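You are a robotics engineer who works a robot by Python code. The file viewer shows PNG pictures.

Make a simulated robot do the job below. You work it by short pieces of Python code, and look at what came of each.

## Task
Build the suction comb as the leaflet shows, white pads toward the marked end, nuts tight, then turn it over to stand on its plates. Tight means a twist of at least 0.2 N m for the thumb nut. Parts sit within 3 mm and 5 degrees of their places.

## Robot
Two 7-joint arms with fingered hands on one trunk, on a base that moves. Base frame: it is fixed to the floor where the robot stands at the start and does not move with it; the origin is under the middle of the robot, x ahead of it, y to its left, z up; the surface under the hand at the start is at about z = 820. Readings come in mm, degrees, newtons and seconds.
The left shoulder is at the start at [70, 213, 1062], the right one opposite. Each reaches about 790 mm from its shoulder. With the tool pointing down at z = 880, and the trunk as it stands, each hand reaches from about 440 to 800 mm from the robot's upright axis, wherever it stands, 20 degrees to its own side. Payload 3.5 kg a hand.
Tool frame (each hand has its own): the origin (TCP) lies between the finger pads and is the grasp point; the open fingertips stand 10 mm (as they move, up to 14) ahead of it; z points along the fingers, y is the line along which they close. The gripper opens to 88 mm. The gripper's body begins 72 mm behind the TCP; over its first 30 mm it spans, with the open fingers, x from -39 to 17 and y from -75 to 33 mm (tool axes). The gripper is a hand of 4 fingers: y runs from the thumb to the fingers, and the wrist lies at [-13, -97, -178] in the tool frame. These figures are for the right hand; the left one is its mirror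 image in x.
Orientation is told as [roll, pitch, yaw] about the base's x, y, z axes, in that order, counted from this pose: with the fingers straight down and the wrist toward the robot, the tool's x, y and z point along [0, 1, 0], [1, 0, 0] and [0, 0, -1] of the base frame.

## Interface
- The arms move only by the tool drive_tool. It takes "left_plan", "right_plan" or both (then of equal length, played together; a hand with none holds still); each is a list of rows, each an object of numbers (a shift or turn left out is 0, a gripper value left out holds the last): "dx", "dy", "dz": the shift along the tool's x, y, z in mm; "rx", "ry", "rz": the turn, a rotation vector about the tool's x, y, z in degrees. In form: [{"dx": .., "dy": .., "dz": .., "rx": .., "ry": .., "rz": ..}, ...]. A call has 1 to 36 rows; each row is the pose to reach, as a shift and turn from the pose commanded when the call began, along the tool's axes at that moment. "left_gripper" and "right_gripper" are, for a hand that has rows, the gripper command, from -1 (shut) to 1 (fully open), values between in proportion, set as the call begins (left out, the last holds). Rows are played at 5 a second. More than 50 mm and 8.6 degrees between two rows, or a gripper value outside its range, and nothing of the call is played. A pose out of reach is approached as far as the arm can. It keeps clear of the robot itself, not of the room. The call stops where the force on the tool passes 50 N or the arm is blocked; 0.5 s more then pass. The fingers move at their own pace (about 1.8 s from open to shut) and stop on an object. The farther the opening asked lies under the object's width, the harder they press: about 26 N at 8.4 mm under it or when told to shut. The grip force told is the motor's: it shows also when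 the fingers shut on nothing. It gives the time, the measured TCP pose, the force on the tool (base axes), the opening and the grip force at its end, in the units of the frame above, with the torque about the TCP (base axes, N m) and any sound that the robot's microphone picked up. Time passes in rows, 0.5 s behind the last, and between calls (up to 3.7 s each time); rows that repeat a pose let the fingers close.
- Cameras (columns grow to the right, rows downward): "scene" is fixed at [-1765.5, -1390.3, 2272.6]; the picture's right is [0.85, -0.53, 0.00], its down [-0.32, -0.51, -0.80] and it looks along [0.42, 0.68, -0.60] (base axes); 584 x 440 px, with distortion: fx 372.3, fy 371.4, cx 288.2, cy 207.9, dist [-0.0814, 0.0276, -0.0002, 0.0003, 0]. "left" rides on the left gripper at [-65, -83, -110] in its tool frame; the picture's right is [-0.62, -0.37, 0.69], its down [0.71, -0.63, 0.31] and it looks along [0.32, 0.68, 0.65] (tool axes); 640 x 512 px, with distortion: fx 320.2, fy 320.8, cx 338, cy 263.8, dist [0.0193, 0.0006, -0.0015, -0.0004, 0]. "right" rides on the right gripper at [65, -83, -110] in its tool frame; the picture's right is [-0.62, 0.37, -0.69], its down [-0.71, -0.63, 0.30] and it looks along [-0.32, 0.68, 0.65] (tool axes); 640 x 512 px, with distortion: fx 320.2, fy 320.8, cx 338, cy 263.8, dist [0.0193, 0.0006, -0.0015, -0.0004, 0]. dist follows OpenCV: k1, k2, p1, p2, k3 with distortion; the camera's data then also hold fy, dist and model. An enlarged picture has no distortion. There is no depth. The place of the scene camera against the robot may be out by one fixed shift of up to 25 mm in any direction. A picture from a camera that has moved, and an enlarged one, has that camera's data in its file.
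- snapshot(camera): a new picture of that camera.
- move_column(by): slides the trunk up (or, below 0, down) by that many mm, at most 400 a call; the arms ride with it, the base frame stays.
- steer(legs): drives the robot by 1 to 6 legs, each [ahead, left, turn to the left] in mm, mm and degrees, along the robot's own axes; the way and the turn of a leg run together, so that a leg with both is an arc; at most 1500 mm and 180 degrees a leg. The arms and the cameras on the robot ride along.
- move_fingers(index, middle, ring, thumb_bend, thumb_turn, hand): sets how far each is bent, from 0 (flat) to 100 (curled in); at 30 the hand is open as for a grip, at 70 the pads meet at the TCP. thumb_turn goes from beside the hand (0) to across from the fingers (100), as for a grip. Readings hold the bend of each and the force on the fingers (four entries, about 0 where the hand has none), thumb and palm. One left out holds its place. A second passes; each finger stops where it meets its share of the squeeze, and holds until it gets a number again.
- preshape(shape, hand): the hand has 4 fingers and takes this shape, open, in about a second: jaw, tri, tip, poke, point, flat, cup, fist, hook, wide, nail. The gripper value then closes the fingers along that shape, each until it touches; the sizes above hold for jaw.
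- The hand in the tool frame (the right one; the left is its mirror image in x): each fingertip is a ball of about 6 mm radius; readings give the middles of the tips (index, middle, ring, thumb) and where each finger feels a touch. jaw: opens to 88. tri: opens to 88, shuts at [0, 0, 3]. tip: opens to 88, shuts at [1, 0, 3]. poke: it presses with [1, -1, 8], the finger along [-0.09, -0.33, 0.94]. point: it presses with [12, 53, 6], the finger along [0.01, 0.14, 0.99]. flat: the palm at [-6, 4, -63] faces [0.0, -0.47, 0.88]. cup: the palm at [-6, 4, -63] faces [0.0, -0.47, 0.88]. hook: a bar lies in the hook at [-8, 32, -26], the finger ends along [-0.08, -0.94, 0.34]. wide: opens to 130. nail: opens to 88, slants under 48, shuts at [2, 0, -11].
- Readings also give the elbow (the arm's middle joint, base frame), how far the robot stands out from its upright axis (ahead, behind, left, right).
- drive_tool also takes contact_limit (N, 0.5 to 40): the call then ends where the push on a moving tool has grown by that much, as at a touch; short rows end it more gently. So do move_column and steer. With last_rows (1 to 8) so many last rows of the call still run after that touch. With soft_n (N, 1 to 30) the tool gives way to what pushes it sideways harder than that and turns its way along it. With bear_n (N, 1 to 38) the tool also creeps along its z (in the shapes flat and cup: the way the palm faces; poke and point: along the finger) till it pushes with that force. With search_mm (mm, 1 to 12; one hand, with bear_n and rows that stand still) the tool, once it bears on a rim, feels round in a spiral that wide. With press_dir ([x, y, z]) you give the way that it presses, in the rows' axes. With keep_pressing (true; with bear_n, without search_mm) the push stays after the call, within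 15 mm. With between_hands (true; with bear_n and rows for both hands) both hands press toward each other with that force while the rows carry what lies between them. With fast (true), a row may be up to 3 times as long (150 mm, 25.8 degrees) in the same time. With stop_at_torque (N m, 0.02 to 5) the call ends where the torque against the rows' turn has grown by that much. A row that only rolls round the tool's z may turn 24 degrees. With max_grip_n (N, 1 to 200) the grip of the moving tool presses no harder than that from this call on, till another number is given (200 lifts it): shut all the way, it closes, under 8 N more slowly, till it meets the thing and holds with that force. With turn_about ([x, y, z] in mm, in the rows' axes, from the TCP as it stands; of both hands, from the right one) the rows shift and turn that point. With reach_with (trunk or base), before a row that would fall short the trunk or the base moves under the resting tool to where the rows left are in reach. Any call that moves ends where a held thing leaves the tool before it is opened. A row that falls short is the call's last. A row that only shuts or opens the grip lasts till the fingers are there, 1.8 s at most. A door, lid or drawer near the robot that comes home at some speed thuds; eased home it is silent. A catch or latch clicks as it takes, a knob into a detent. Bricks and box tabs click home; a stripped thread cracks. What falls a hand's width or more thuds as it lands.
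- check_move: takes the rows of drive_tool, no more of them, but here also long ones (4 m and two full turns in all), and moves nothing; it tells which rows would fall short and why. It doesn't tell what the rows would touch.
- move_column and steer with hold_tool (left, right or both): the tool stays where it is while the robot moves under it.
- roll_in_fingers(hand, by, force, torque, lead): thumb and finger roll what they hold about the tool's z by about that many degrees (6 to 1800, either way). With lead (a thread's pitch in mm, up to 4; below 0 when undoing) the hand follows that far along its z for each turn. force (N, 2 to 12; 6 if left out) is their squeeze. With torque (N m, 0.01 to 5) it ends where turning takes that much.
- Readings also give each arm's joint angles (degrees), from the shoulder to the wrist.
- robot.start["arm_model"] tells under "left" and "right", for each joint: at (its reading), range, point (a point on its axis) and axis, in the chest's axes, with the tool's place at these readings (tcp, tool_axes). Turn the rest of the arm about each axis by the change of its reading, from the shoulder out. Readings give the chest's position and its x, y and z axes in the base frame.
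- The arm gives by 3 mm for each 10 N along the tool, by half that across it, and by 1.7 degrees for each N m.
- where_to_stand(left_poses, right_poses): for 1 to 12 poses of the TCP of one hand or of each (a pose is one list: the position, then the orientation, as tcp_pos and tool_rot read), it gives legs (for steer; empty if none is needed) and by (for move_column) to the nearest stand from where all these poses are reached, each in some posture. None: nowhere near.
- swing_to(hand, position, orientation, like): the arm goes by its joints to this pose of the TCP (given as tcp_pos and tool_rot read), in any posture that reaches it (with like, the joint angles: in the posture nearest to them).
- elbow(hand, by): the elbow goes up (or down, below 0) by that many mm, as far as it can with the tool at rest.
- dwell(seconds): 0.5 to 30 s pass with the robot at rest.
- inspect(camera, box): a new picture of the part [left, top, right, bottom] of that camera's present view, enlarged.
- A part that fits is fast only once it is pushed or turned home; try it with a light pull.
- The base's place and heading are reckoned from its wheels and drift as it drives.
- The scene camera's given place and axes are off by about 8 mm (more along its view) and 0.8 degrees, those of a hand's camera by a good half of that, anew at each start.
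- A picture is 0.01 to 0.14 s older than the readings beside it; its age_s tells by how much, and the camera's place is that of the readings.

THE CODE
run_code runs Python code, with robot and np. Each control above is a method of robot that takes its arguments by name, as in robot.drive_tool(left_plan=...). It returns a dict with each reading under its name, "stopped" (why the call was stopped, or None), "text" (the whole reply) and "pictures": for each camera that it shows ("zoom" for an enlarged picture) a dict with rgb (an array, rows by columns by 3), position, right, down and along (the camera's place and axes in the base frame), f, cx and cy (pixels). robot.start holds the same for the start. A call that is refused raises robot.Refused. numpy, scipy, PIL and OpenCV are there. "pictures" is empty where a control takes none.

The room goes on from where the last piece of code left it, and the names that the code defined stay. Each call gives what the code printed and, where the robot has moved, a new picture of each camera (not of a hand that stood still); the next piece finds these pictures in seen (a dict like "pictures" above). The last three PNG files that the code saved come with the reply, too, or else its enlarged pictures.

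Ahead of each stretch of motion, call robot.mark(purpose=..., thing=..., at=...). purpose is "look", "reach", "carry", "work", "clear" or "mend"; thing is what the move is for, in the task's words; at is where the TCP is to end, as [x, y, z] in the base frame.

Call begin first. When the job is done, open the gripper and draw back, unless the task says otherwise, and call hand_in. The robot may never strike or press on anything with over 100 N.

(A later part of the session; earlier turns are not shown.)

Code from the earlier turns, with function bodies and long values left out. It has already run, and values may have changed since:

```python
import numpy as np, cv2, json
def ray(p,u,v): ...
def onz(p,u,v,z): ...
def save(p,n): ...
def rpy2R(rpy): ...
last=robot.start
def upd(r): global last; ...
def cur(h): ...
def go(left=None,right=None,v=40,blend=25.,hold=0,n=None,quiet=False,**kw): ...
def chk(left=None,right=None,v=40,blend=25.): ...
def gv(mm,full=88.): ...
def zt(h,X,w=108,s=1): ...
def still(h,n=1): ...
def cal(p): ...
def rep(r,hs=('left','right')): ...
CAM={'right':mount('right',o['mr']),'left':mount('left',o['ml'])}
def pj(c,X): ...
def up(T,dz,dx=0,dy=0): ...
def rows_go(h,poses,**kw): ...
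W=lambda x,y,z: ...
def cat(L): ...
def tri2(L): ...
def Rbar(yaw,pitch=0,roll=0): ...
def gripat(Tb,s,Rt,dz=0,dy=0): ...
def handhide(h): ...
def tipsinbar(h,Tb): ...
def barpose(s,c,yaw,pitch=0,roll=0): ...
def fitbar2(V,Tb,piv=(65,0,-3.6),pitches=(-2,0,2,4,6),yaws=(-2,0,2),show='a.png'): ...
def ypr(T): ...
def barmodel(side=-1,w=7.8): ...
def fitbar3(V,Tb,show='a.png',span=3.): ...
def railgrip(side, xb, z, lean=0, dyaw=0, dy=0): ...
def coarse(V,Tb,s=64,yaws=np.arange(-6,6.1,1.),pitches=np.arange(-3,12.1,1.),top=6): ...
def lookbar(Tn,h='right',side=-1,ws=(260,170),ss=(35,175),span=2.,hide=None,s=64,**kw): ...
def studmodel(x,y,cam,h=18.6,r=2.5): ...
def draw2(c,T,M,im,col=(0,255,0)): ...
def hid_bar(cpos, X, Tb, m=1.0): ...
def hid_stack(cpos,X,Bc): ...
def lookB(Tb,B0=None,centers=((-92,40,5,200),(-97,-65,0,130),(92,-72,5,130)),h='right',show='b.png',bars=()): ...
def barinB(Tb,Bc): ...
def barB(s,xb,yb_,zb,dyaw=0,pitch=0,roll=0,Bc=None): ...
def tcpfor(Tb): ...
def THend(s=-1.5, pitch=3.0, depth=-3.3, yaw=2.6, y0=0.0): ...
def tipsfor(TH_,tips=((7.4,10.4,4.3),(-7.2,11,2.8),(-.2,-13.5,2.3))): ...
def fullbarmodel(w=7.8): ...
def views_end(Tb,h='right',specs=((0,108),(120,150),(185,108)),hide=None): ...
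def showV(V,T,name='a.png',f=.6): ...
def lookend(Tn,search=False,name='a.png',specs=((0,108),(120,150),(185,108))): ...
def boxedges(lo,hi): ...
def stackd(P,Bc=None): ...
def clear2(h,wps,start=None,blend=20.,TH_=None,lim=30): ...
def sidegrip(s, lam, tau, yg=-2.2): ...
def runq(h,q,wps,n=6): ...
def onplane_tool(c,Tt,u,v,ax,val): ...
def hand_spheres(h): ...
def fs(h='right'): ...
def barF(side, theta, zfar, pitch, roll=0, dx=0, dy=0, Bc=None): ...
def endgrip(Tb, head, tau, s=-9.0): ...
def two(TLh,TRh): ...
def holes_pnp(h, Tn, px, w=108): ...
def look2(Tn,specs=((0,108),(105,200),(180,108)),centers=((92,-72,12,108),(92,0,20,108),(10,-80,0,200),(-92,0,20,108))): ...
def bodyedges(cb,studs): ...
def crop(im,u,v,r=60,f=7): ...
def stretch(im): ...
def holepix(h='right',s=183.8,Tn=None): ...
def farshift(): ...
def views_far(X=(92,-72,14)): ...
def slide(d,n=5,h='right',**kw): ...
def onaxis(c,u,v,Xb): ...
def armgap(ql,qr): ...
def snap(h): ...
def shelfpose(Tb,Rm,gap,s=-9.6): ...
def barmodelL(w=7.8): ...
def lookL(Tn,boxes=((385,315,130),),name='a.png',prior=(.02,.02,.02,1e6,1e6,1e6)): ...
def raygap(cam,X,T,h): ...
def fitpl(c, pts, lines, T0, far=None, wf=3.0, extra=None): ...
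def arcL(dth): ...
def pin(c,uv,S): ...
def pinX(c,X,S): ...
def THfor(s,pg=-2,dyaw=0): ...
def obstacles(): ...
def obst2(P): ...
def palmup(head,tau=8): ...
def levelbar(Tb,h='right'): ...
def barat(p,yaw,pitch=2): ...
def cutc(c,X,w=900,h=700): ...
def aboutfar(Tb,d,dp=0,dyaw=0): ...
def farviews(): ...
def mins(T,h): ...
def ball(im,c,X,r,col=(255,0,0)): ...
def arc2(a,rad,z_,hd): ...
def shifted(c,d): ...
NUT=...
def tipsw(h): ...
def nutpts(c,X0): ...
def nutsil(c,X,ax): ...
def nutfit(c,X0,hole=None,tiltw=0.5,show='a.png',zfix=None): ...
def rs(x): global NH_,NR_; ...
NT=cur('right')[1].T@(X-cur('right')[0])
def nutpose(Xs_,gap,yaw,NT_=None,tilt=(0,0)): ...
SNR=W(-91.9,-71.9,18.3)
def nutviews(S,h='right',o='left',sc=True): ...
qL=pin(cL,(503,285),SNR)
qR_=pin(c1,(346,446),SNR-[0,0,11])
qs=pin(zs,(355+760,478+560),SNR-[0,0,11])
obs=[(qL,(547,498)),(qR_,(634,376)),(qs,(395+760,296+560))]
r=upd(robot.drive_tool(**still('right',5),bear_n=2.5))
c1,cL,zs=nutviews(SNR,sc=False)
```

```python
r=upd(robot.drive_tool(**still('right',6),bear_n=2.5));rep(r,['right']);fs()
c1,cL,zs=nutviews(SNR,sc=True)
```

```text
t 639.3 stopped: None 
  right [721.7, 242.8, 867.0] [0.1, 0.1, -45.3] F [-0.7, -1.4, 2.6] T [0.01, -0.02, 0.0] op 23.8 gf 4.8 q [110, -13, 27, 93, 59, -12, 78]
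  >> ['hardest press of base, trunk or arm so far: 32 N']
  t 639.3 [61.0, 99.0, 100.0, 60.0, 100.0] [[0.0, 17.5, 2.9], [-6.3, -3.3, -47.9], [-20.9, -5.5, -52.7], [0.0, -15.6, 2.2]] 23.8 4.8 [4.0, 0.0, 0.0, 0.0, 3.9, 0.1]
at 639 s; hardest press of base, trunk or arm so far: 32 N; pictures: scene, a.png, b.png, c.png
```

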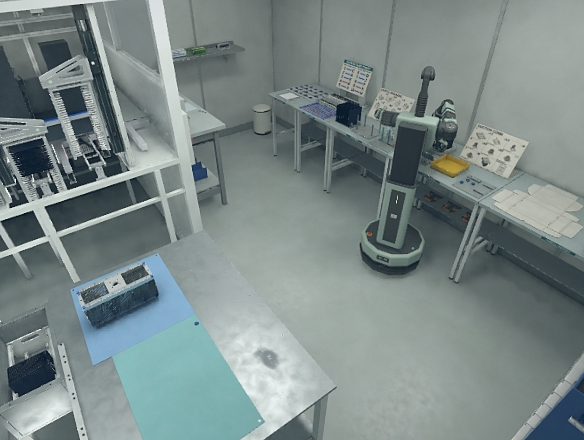

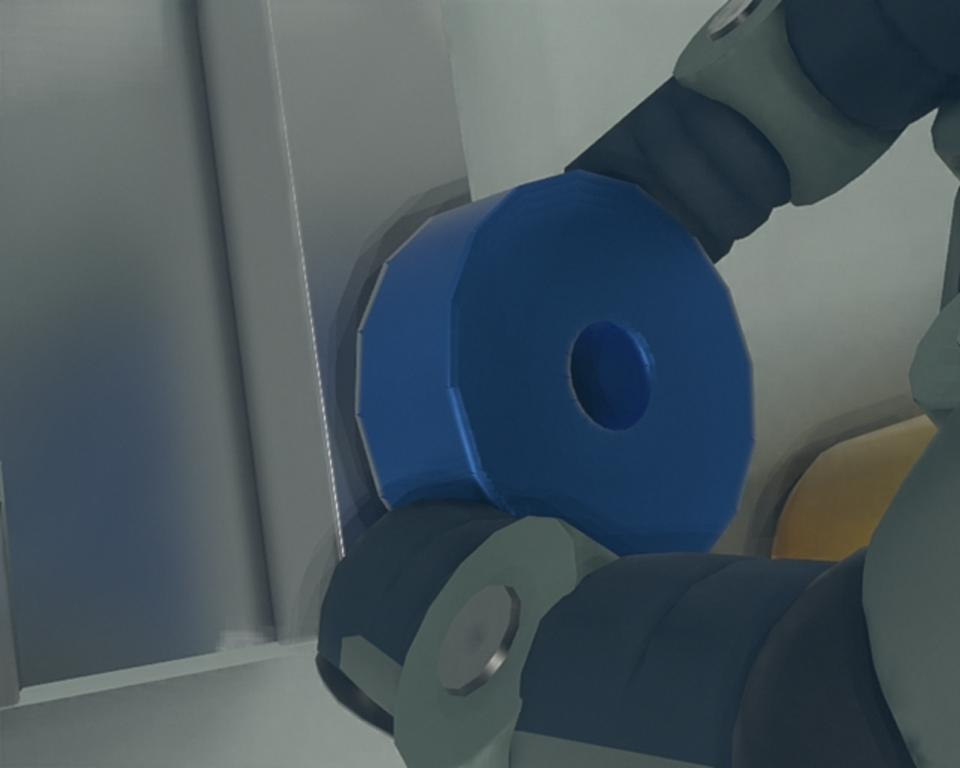

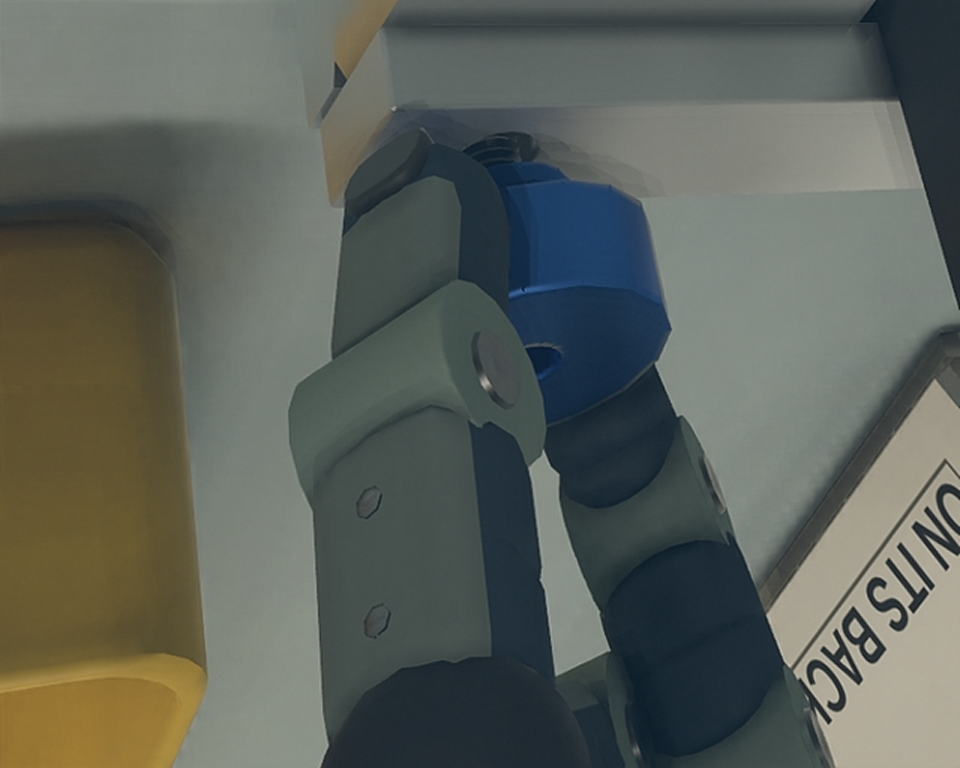

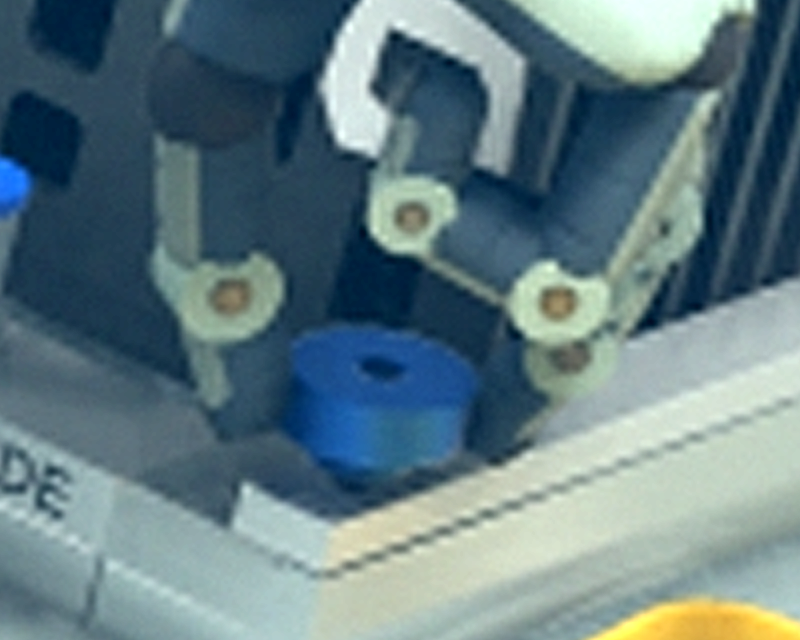

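```python
robot.mark(purpose='work',thing='thumb nut 1',at=(cur('right')[0]-[0,0,5]).round().tolist())
r=upd(robot.roll_in_fingers(hand='right',by=360,force=5,torque=0.27,lead=1.0));rep(r,['right']);fs();print({k:v for k,v in r.items() if not k.startswith(('left_','right_','text','pictures','chest'))})
c1,cL,zs=nutviews(SNR,sc=False)
```

```text
t 659.8 stopped: None 
  right [723.7, 243.1, 865.3] [0.1, 0.2, -45.3] F [0.5, 0.0, 0.6] T [-0.03, -0.02, 0.0] op 28.9 gf 0.2 q [110, -13, 27, 93, 59, -12, 78]
  >> ['hardest press of base, trunk or arm so far: 32 N', 'fingers rolled: 358.0', 'strokes: 10']
  t 659.8 [57.0, 94.0, 96.0, 60.0, 100.0] [[5.6, 20.1, 2.9], [-7.5, -3.5, -42.3], [-21.1, -5.8, -48.3], [-5.7, -18.2, 2.5]] 28.9 0.2 [0.1, 0.0, 0.1, 0.1, 0.1, 0.1]
{'stopped': None, 'time_s': 659.8, 'trunk travel left (down, up)': [-778.0, 62.0], 'robot x, y, heading': [225.7, 160.9, 27.9], 'stands out': [537.0, 265.0, 413.0, 276.0], 'hardest press of base, trunk or arm so far': '32 N', 'fingers rolled': 358.0, 'strokes': 10}
at 660 s; hardest press of base, trunk or arm so far: 32 N; pictures: scene, right, a.png, b.png
```

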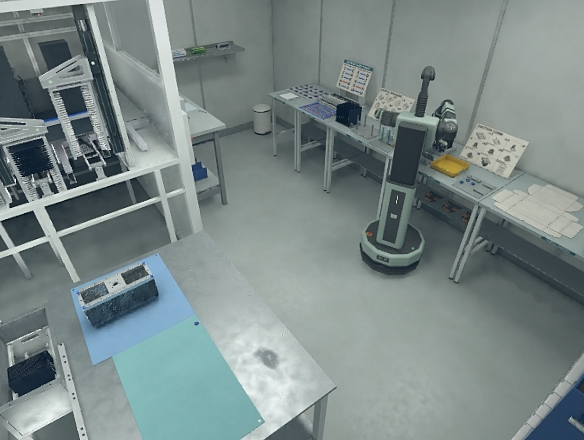

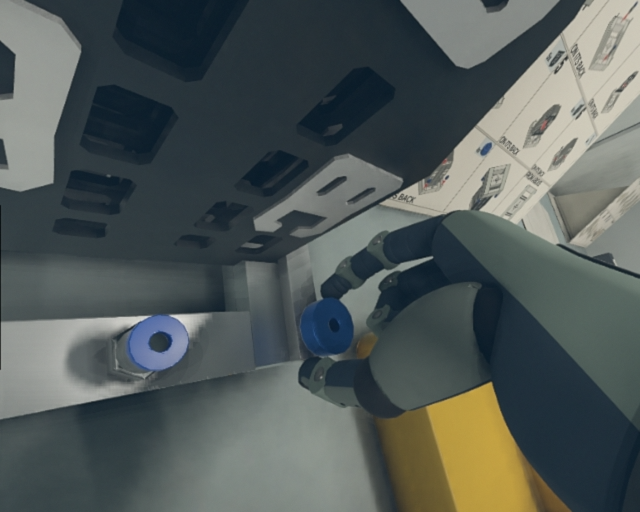

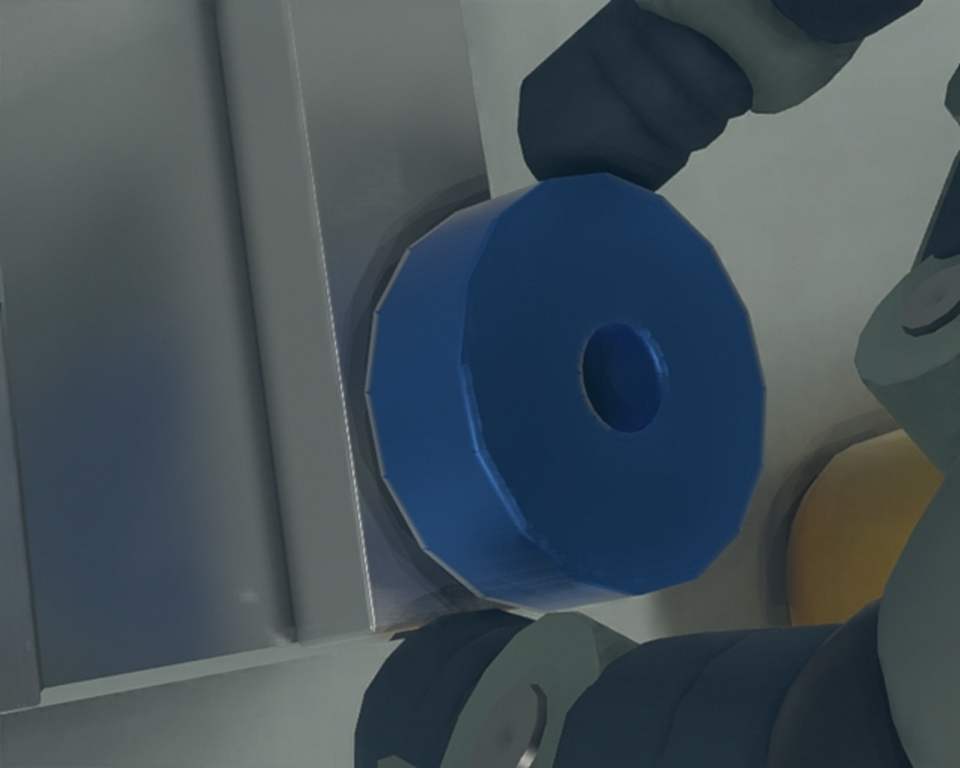

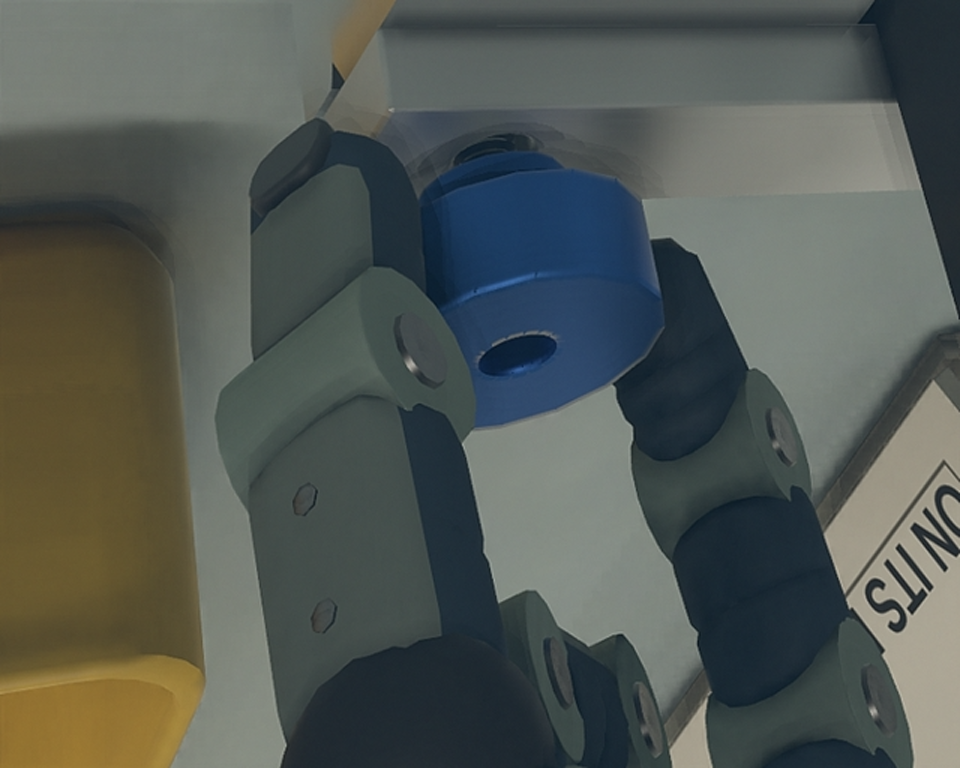

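```python
def roll(h,by,lead=0.5,force=5,torque=0.27):
    r=upd(robot.roll_in_fingers(hand=h,by=by,force=force,torque=torque,lead=lead));rep(r,[h]);fs(h);return r
roll('right',1080)
c1,cL,zs=nutviews(SNR,sc=False)
```

```text
t 761.4 stopped: the twist at the wrist rose to the torque asked for 
  right [722.7, 243.7, 864.9] [0.1, 0.1, -44.3] F [0.1, 0.8, 0.6] T [-0.02, 0.02, -0.02] op 42.4 gf 0.0 q [109, -12, 28, 92, 62, -10, 76]
  >> ['hardest press of base, trunk or arm so far: 32 N', 'fingers rolled: 1001.0', 'strokes: 25', 'stopped: the twist at the wrist rose to the torque asked for']
  t 761.4 [50.0, 93.0, 95.0, 50.0, 100.0] [[-0.3, 27.4, 3.6], [-7.7, -2.8, -40.2], [-21.8, -6.3, -46.6], [0.2, -27.1, 1.6]] 42.4 0.0 [0.0, 0.0, 0.0, 0.0, 0.0, 0.1]
at 761 s; hardest press of base, trunk or arm so far: 32 N; pictures: scene, right, a.png, b.png
```

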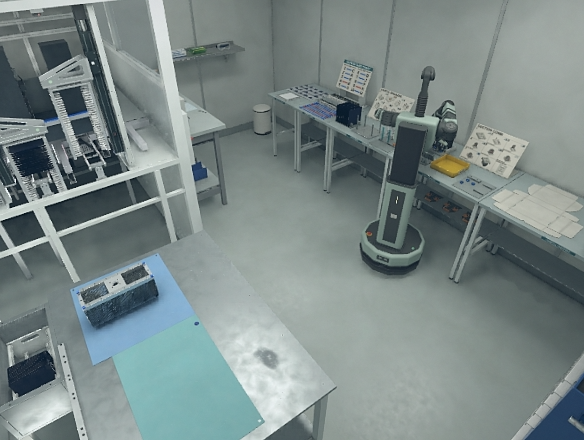

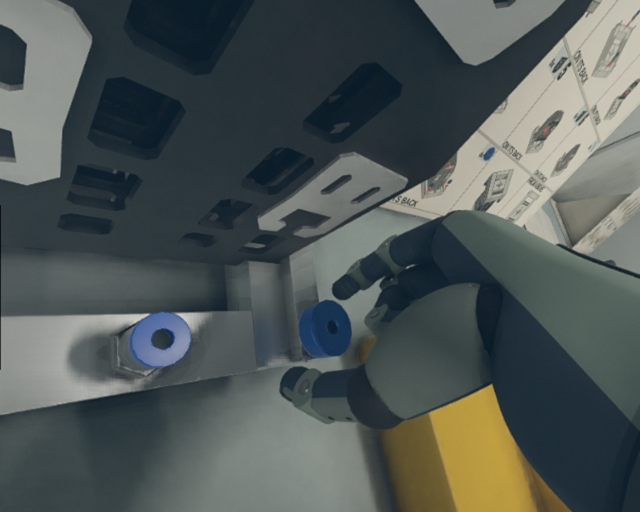

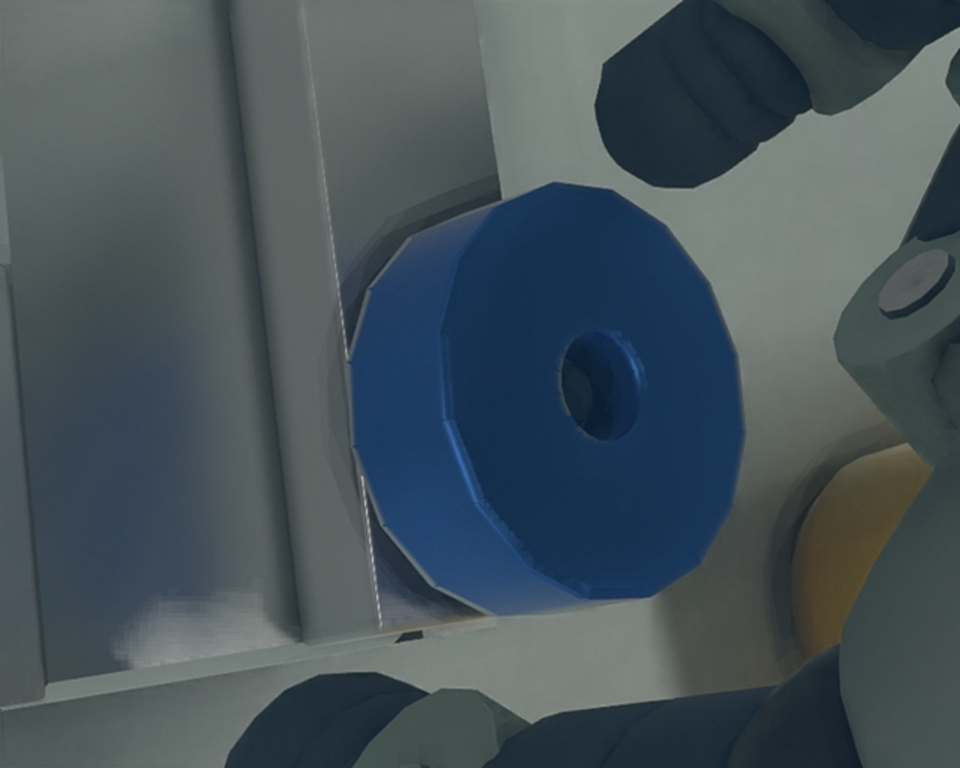

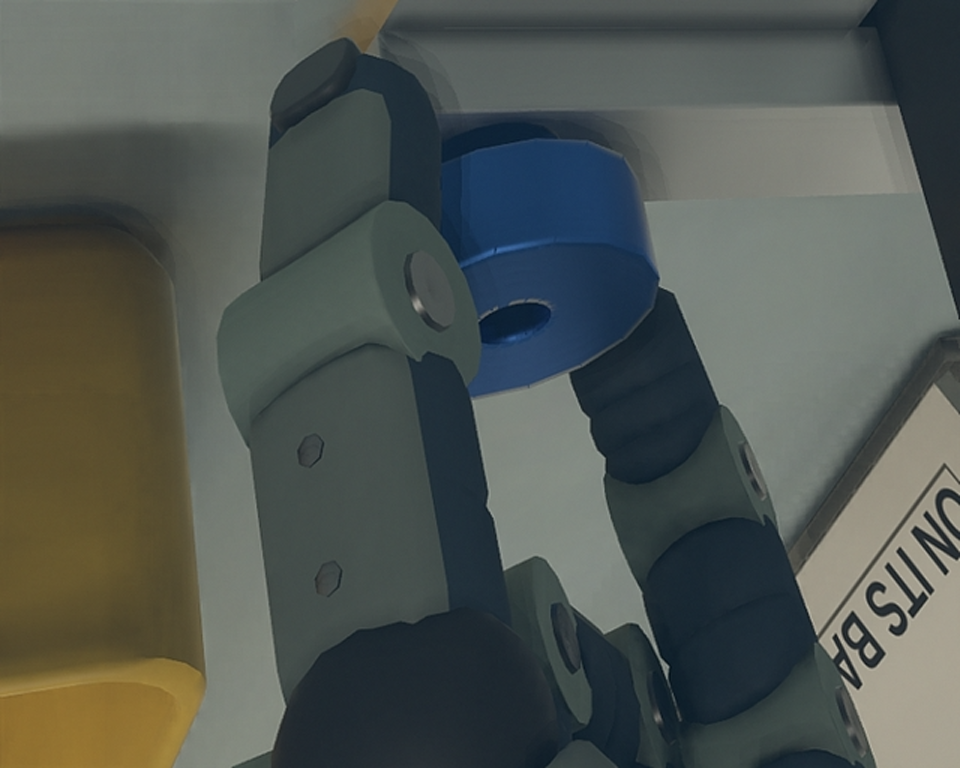

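```python
NUT['D']=np.array([557.5,-183,837.3]);T0=cur('right');Rg=rpy2R([0,0,55]);Tg=(NUT['D']+[0,0,-1.9],Rg);Tpre=up(Tg,34)
wR=[up(T0,32),(np.array([733,180,910.]),rpy2R([0,0,-22])),(np.array([722,30,910.]),rpy2R([0,0,28])),(np.array([600,-140,900.]),rpy2R([0,0,52])),Tpre]
print(clear2('right',wR,lim=40));q=runq('right',np.array(last['right_joint angles']),[T0]+wR+[Tg]);chk(right=wR+[Tg])
```

```text
{('hand', 'tray'): (np.float64(30.1), 0.72, 0), ('hand', 'table'): (np.float64(34.9), 0.0, 1), ('hand', 'body'): (np.float64(2.9), 0.0, 0), ('hand', 'stack'): (np.float64(16.2), 0.0, 5)}
   [723. 244. 897.] [  0.   0. -44.] [113  -9  32  95  64 -12  75] 7 13 0.0
   [733. 180. 910.] [  0.   0. -22.] [121   4  27 117  57  13  60] 25 16 0.0
   [722.  30. 910.] [ 0.  0. 28.] [146  48 -22 133  -8  30 -56] 127 10 0.0
   [ 600. -140.  900.] [ 0.  0. 52.] [ 139   53  -77  125  -66   -8 -105] 75 10 0.0
   [ 558. -183.  869.] [ 0.  0. 55.] [ 137   64  -83  116  -70  -13 -111] 11 14 0.0
   [ 558. -183.  835.] [ 0.  0. 55.] [ 131   69  -74  111  -67  -10 -111] 9 14 0.0
rows 21
every row is in reach
right fingertips at the last pose, as now bent (base frame): [[574.0, -162.0, 832.0], [562.0, -191.0, 875.0], [572.0, -201.0, 882.0], [542.0, -207.0, 833.0]]
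at 761 s; hardest press of base, trunk or arm so far: 32 N; pictures: scene
```

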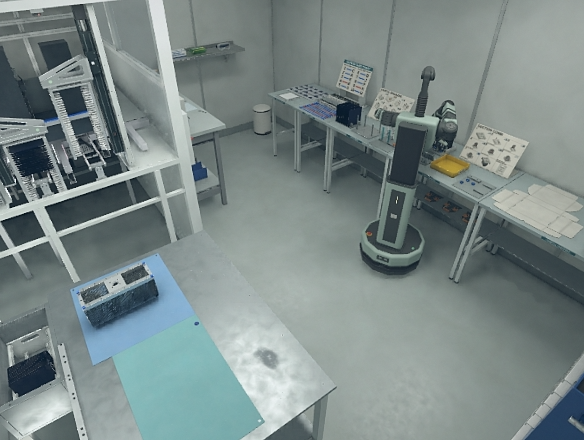

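```python
robot.mark(purpose='reach',thing='thumb nut 2',at=Tg[0].round().tolist())
r=go(right=wR,v=42,right_gripper=gv(40),max_grip_n=12);fs()
c1=cal(zt('right',NUT['D'],106,1.5));X,ax,tl=nutfit(c1,NUT['D'],tiltw=5);print(X,tl);X2,ax,tl=nutfit(c1,NUT['D'],tiltw=5,zfix=837.3);print(X2,tl)
```

```text
t 766.3 stopped: None 
  right [559.1, -184.1, 870.1] [0.3, 0.0, 55.1] F [-0.2, -0.2, 0.0] T [0.0, 0.01, -0.04] op 40.3 gf 0.0 q [149, 64, -88, 116, -63, -15, -112]
  >> ['hardest press of base, trunk or arm so far: 32 N']
  t 766.3 [51.0, 93.0, 95.0, 51.0, 100.0] [[-0.3, 26.3, 2.9], [-7.6, -2.8, -39.5], [-21.8, -6.3, -46.6], [-0.5, -26.0, 2.1]] 40.3 0.0 [0.1, 0.0, 0.0, 0.0, 0.0, 0.0]
[ 557.3  -185.52  838.25] [ 0.1 -0.3]
[ 557.79 -185.36  837.46] [-0.5 -0.1]
at 766 s; hardest press of base, trunk or arm so far: 32 N; pictures: scene, right, a.png
```

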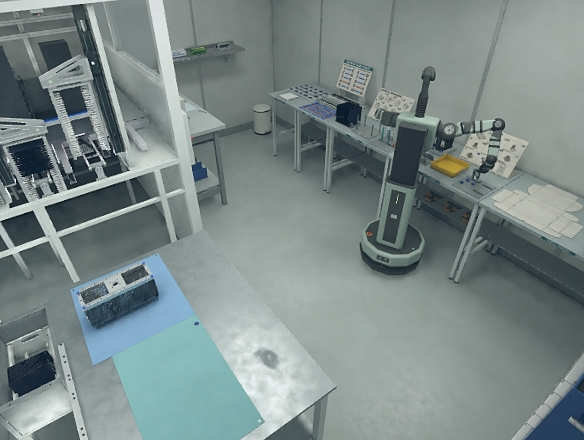

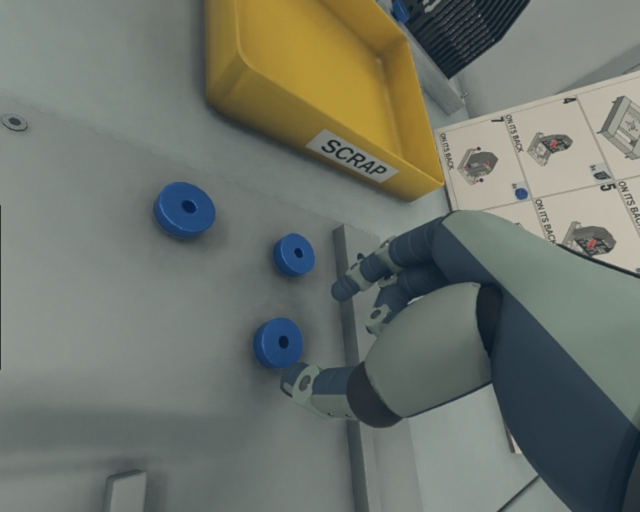

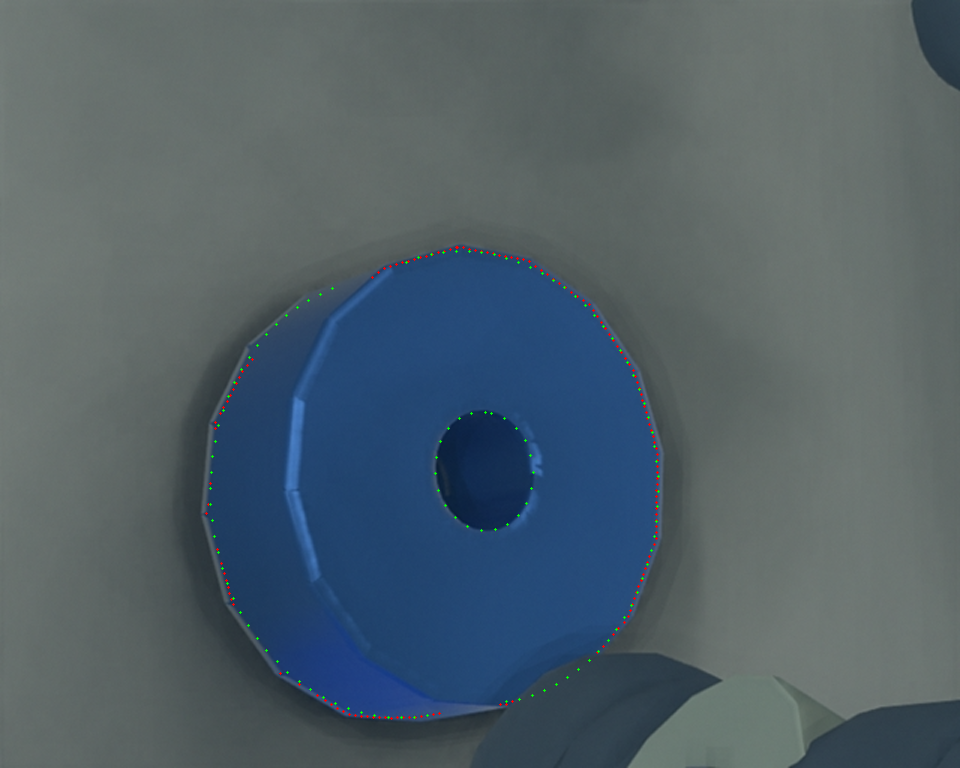

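```python
for nm in 'BC':
    c_=cal(zt('right',NUT[nm],106,1.5));X_,_,_=nutfit(c_,NUT[nm],tiltw=5,zfix=837.6,show=None);print(nm,X_);NUT[nm]=X_
NUT['D']=(X+X2)/2
def picknut(h,Xn,yaw):
    global NT
    Rg=rpy2R([0,0,yaw]);Tg=(Xn+[0,0,-4.7]-Rg@[0,0,3.0],Rg)
    r=go(**{h:[Tg],h+'_gripper':gv(33)},v=10,hold=1)
    c=cal(zt(h,Xn,130,1.5));X,ax,tl=nutfit(c,Xn,tiltw=5,show=None);T0=cur(h);nt=T0[1].T@(X-T0[0]);print('before closing',nt,tl)
    d=nt-[0,0.3,-1.5];d=np.clip(d,-2,2)*[.8,.5,.6];assert np.abs(nt).max()<4.5
    r=rows_go(h,[(T0[0]+T0[1]@d,T0[1])]*5,**{h+'_gripper':-1},max_grip_n=5)
    for i in range(4):
        if last[h+'_finger forces'][0]>3.0: break
        upd(robot.dwell(seconds=0.5))
    fs(h);c=cal(zt(h,Xn,130,1.5));X,ax,tl=nutfit(c,Xn,tiltw=5);NT=cur(h)[1].T@(X-cur(h)[0]);print('held',X,tl,NT);return c
c1=picknut('right',NUT['D'],55)
```

```text
B [ 503.57 -124.92  837.63]
C [ 568.57 -131.83  837.6 ]
t 767.8 stopped: None 
  right [557.8, -185.8, 834.2] [0.0, 0.0, 55.1] F [0.1, -0.3, -1.0] T [0.03, -0.03, 0.02] op 31.2 gf 0.1 q [149, 70, -84, 112, -60, -13, -114]
  >> ['hardest press of base, trunk or arm so far: 32 N']
before closing [ 1.18 -1.36 -2.79] [ 0.7 -0.7]
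t 769.3 stopped: None 
  right [556.7, -187.2, 835.2] [0.0, 0.1, 55.1] F [-0.1, -0.3, 0.2] T [-0.02, 0.0, 0.01] op 18.8 gf 4.6 q [148, 70, -85, 112, -60, -13, -114]
  >> ['hardest press of base, trunk or arm so far: 32 N']
  t 769.3 [60.0, 97.0, 99.0, 61.0, 100.0] [[0.2, 16.1, 2.7], [-7.3, -3.3, -44.8], [-20.7, -6.0, -51.3], [0.3, -16.3, 3.3]] 18.8 4.6 [5.1, 0.1, 0.0, 0.0, 5.2, 0.0]
held [ 557.42 -186.41  835.85] [-0.2 -0. ] [-0.14  1.06 -0.65]
at 769 s; hardest press of base, trunk or arm so far: 32 N; pictures: scene, right, a.png
```

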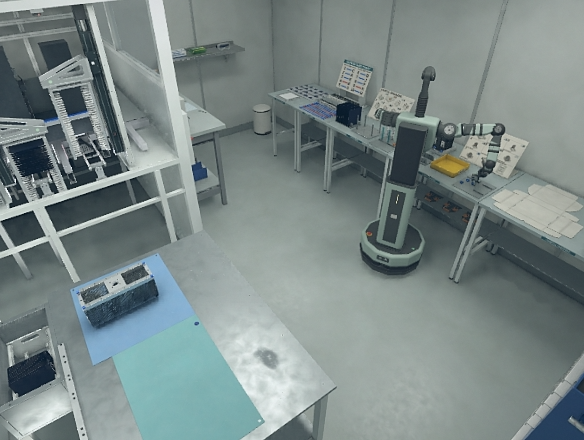

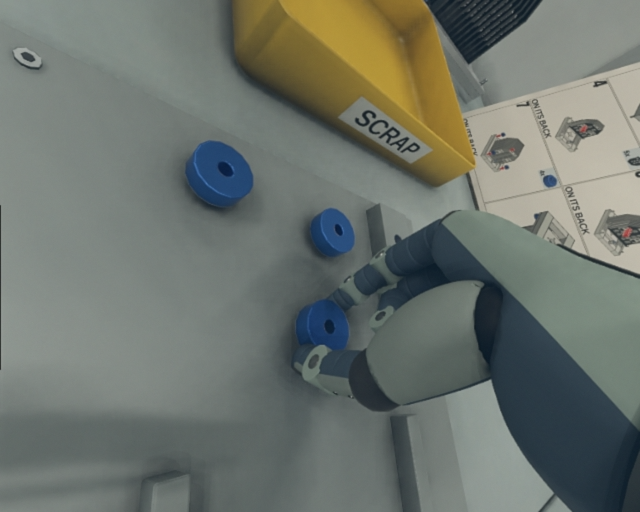

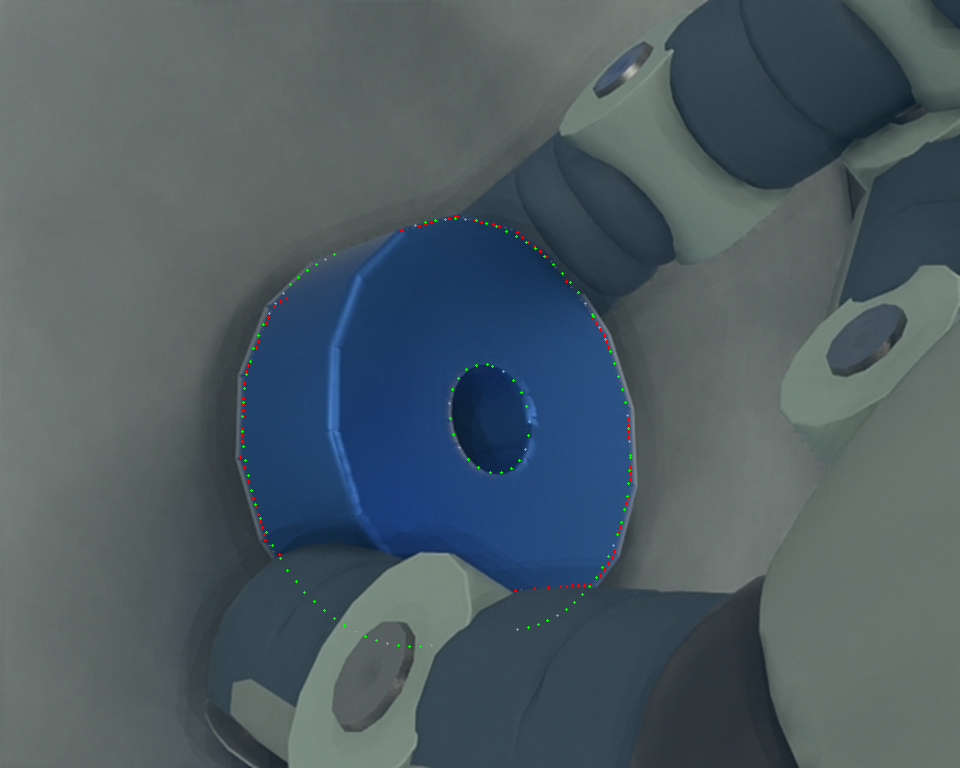

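```python
def ntfix(h,NT_,y=0.3):
    cp=CAM[h][0];d=(NT_-cp)/np.linalg.norm(NT_-cp);return NT_+d*(y-NT_[1])/d[1]
NT=ntfix('right',NT);print(NT)
def nutpose(Xs_,gap,yaw,NT_=None,tilt=(0,0)):
    Rm=rpy2R([tilt[0],tilt[1],yaw]);NT_=NT if NT_ is None else NT_;return (Xs_+[0,0,gap+13.7]-Rm@NT_,Rm)
SFR=W(91.9,-71.9,18.3);Te=nutpose(SFR,6,46)
T0=cur('right');wR=[up(T0,35),(np.array([660,-70,905.]),rpy2R([0,0,55])),(np.array([775,150,912.]),rpy2R([0,0,52])),(np.array([880,200,905.]),rpy2R([0,0,46])),(Te[0]+[0,-4,15],Te[1]),Te]
print(clear2('right',wR,blend=18,lim=40));q=runq('right',np.array(last['right_joint angles']),[T0]+wR);chk(right=wR+[up(Te,-18)],blend=18)
```

```text
[ 0.48  0.3  -1.65]
{('hand', 'table'): (np.float64(5.2), 0.0, 0), ('hand', 'tray'): (np.float64(30.1), 0.37, 0), ('hand', 'leaflet'): (np.float64(22.7), 1.0, 20), ('hand', 'stack'): (np.float64(23.7), 0.92, 5), ('hand', 'body'): (np.float64(18.7), 1.0, 0)}
   [ 557. -187.  870.] [ 0.  0. 55.] [ 137   64  -83  115  -70  -13 -111] 22 14 0.0
   [660. -70. 905.] [ 0.  0. 55.] [134  42 -59 126 -59  -1 -94] 24 16 0.0
   [775. 150. 912.] [ 0.  0. 52.] [126  14 -18 113 -32  15 -45] 51 17 0.0
   [880. 200. 905.] [ 0.  0. 46.] [117  19  -1  85 -14   0 -34] 28 35 0.0
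   [908. 235. 896.] [ 0.  0. 46.] [109  21  11  73  -5  -6 -37] 13 42 0.0
   [908. 239. 881.] [ 0.  0. 46.] [106  23  18  71   0  -6 -42] 7 44 0.0
rows 19
every row is in reach
right fingertips at the last pose, as now bent (base frame): [[919.0, 251.0, 861.0], [910.0, 232.0, 909.0], [918.0, 220.0, 915.0], [896.0, 227.0, 861.0]]
at 769 s; hardest press of base, trunk or arm so far: 32 N; pictures: scene
```

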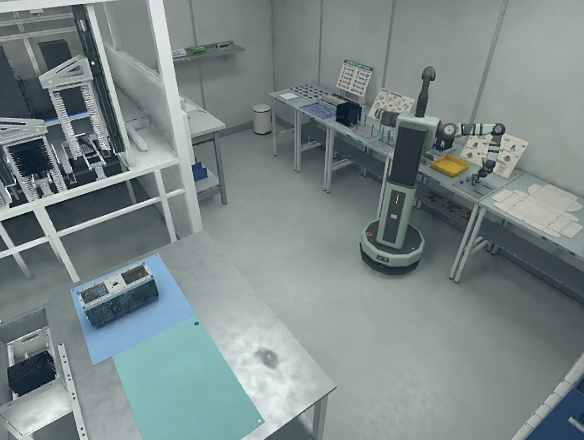

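```python
robot.mark(purpose='carry',thing='thumb nut 2',at=nutpose(SFR,-6,46)[0].round().tolist())
r=go(right=wR,v=32,blend=18);fs()
c1,_,zs=nutviews(SFR,o=None)
```

```text
t 774.9 stopped: None 
  right [908.1, 238.3, 882.1] [-0.2, -0.3, 46.0] F [-1.2, -0.2, -1.5] T [0.0, 0.01, 0.02] op 18.8 gf 4.9 q [108, 17, 6, 72, -10, -4, -32]
  >> ['hardest press of base, trunk or arm so far: 32 N']
  t 774.9 [60.0, 99.0, 100.0, 61.0, 100.0] [[0.2, 16.1, 2.7], [-7.7, -2.6, -47.1], [-20.3, -3.9, -53.7], [-0.2, -15.9, 3.6]] 18.8 4.9 [5.1, 0.0, 0.1, 0.0, 5.2, 0.0]
at 775 s; hardest press of base, trunk or arm so far: 32 N; pictures: scene, right, a.png, c.png
```

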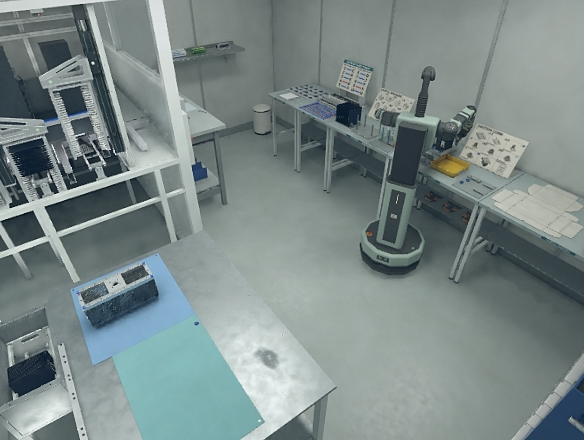

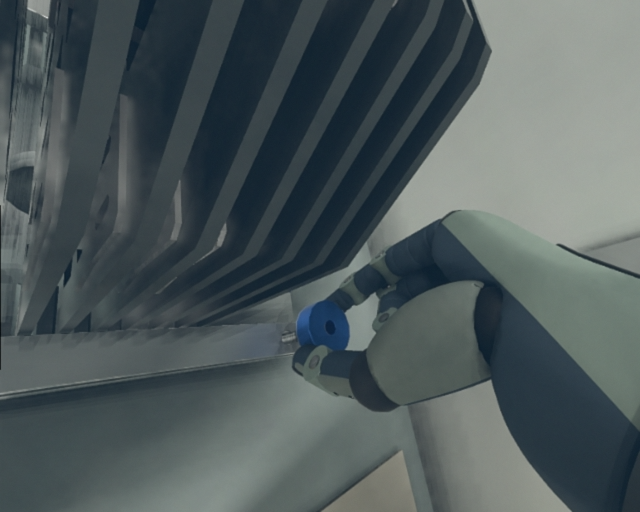

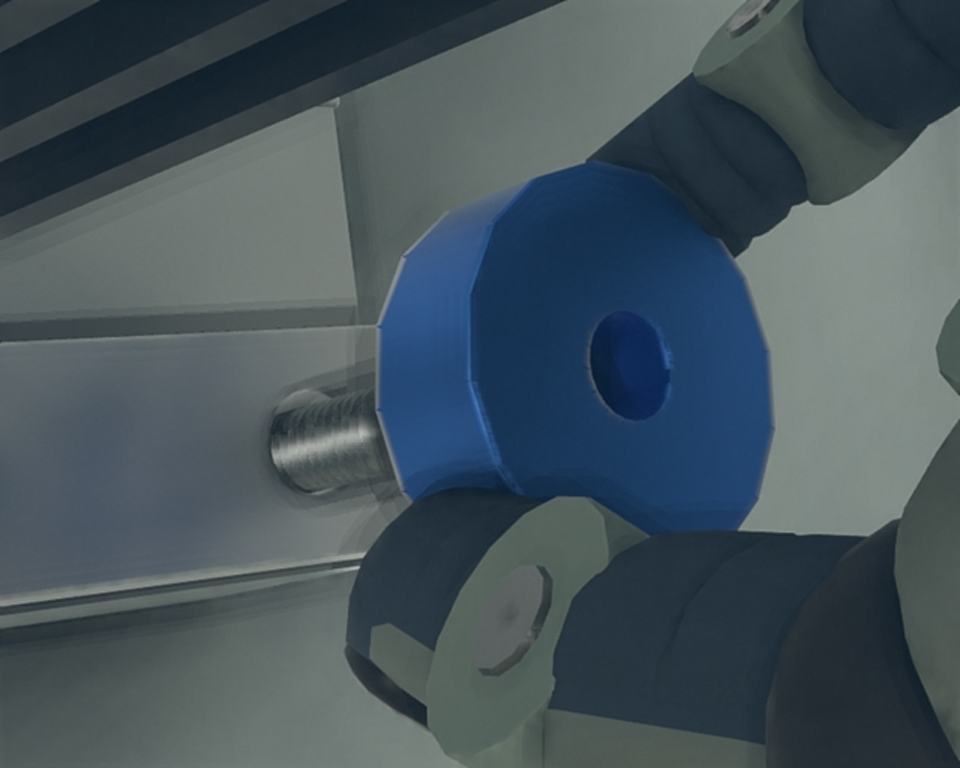

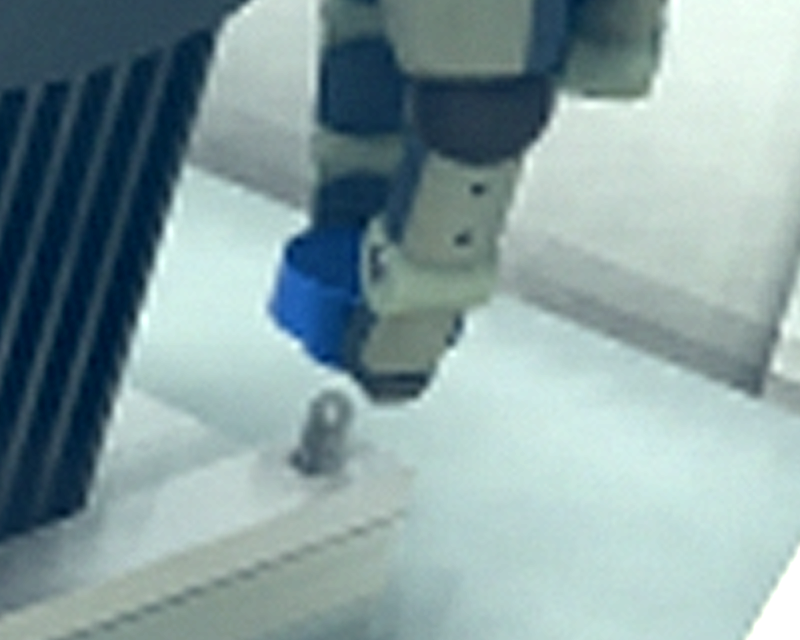

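```python
qR_=pin(c1,(302,446),SFR-[0,0,11]);sh=qR_['position']-c1['position'];Xp=cur('right')[0]+cur('right')[1]@NT+sh;print(sh,Xp-SFR,pj(qR_,np.array([Xp]))[0])
Xq=qR_['position']+ray(qR_,631,365)*np.linalg.norm(Xp-qR_['position']);print('on ray',Xq-SFR)
# depth from the bar's width
for z_ in (-1,0,1):
    a,b=onz(qR_,100,337,851.7+z_),onz(qR_,100,585,851.7+z_);a2=onz(qR_,370,325,851.7+z_);d=(a2-a)/np.linalg.norm(a2-a);print(z_,abs(np.cross(d,b-a)[2]).round(2))
qs=pin(zs,(331+760,400+560),SFR);im=stretch(zs['rgb'][560:1200,760:1560]).copy();H,hc=nutsil(qs,Xq,np.array([0,0,1.]))
for a,b in np.vstack([H[:,0],pj(qs,np.array([SFR-[0,0,11],SFR]))[0]]): cv2.circle(im,(int(round(a-760)),int(round(b-560))),1,(255,0,0),-1)
save(cv2.resize(im[180:520,200:540],None,fx=2.5,fy=2.5,interpolation=cv2.INTER_CUBIC),'a.png')
```

```text
[0.31 0.45 0.27] [ 0.73  0.12 21.32] [[622.82 358.4 ]]
on ray [ 1.06 -0.36 21.59]
-1 15.97
0 15.86
1 15.74
at 775 s; hardest press of base, trunk or arm so far: 32 N; pictures: a.png
```

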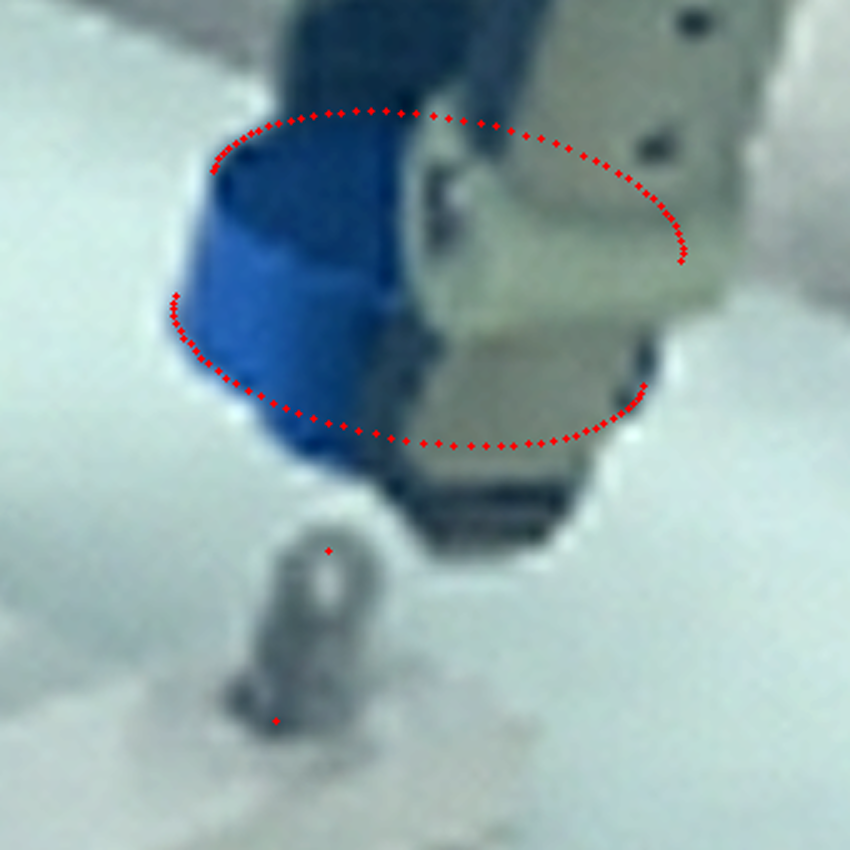

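```python
slide([-1.1,0.4,-5.5],n=4)
c1,_,zs=nutviews(SFR,o=None)
```

```text
t 776.1 stopped: None 
  right [908.0, 238.1, 877.7] [-0.2, -0.3, 46.0] F [0.5, 1.1, 0.2] T [-0.01, 0.01, -0.03] op 18.8 gf 4.6 q [108, 17, 5, 72, -10, -4, -32]
  >> ['hardest press of base, trunk or arm so far: 32 N']
at 776 s; hardest press of base, trunk or arm so far: 32 N; pictures: scene, right, a.png, c.png
```

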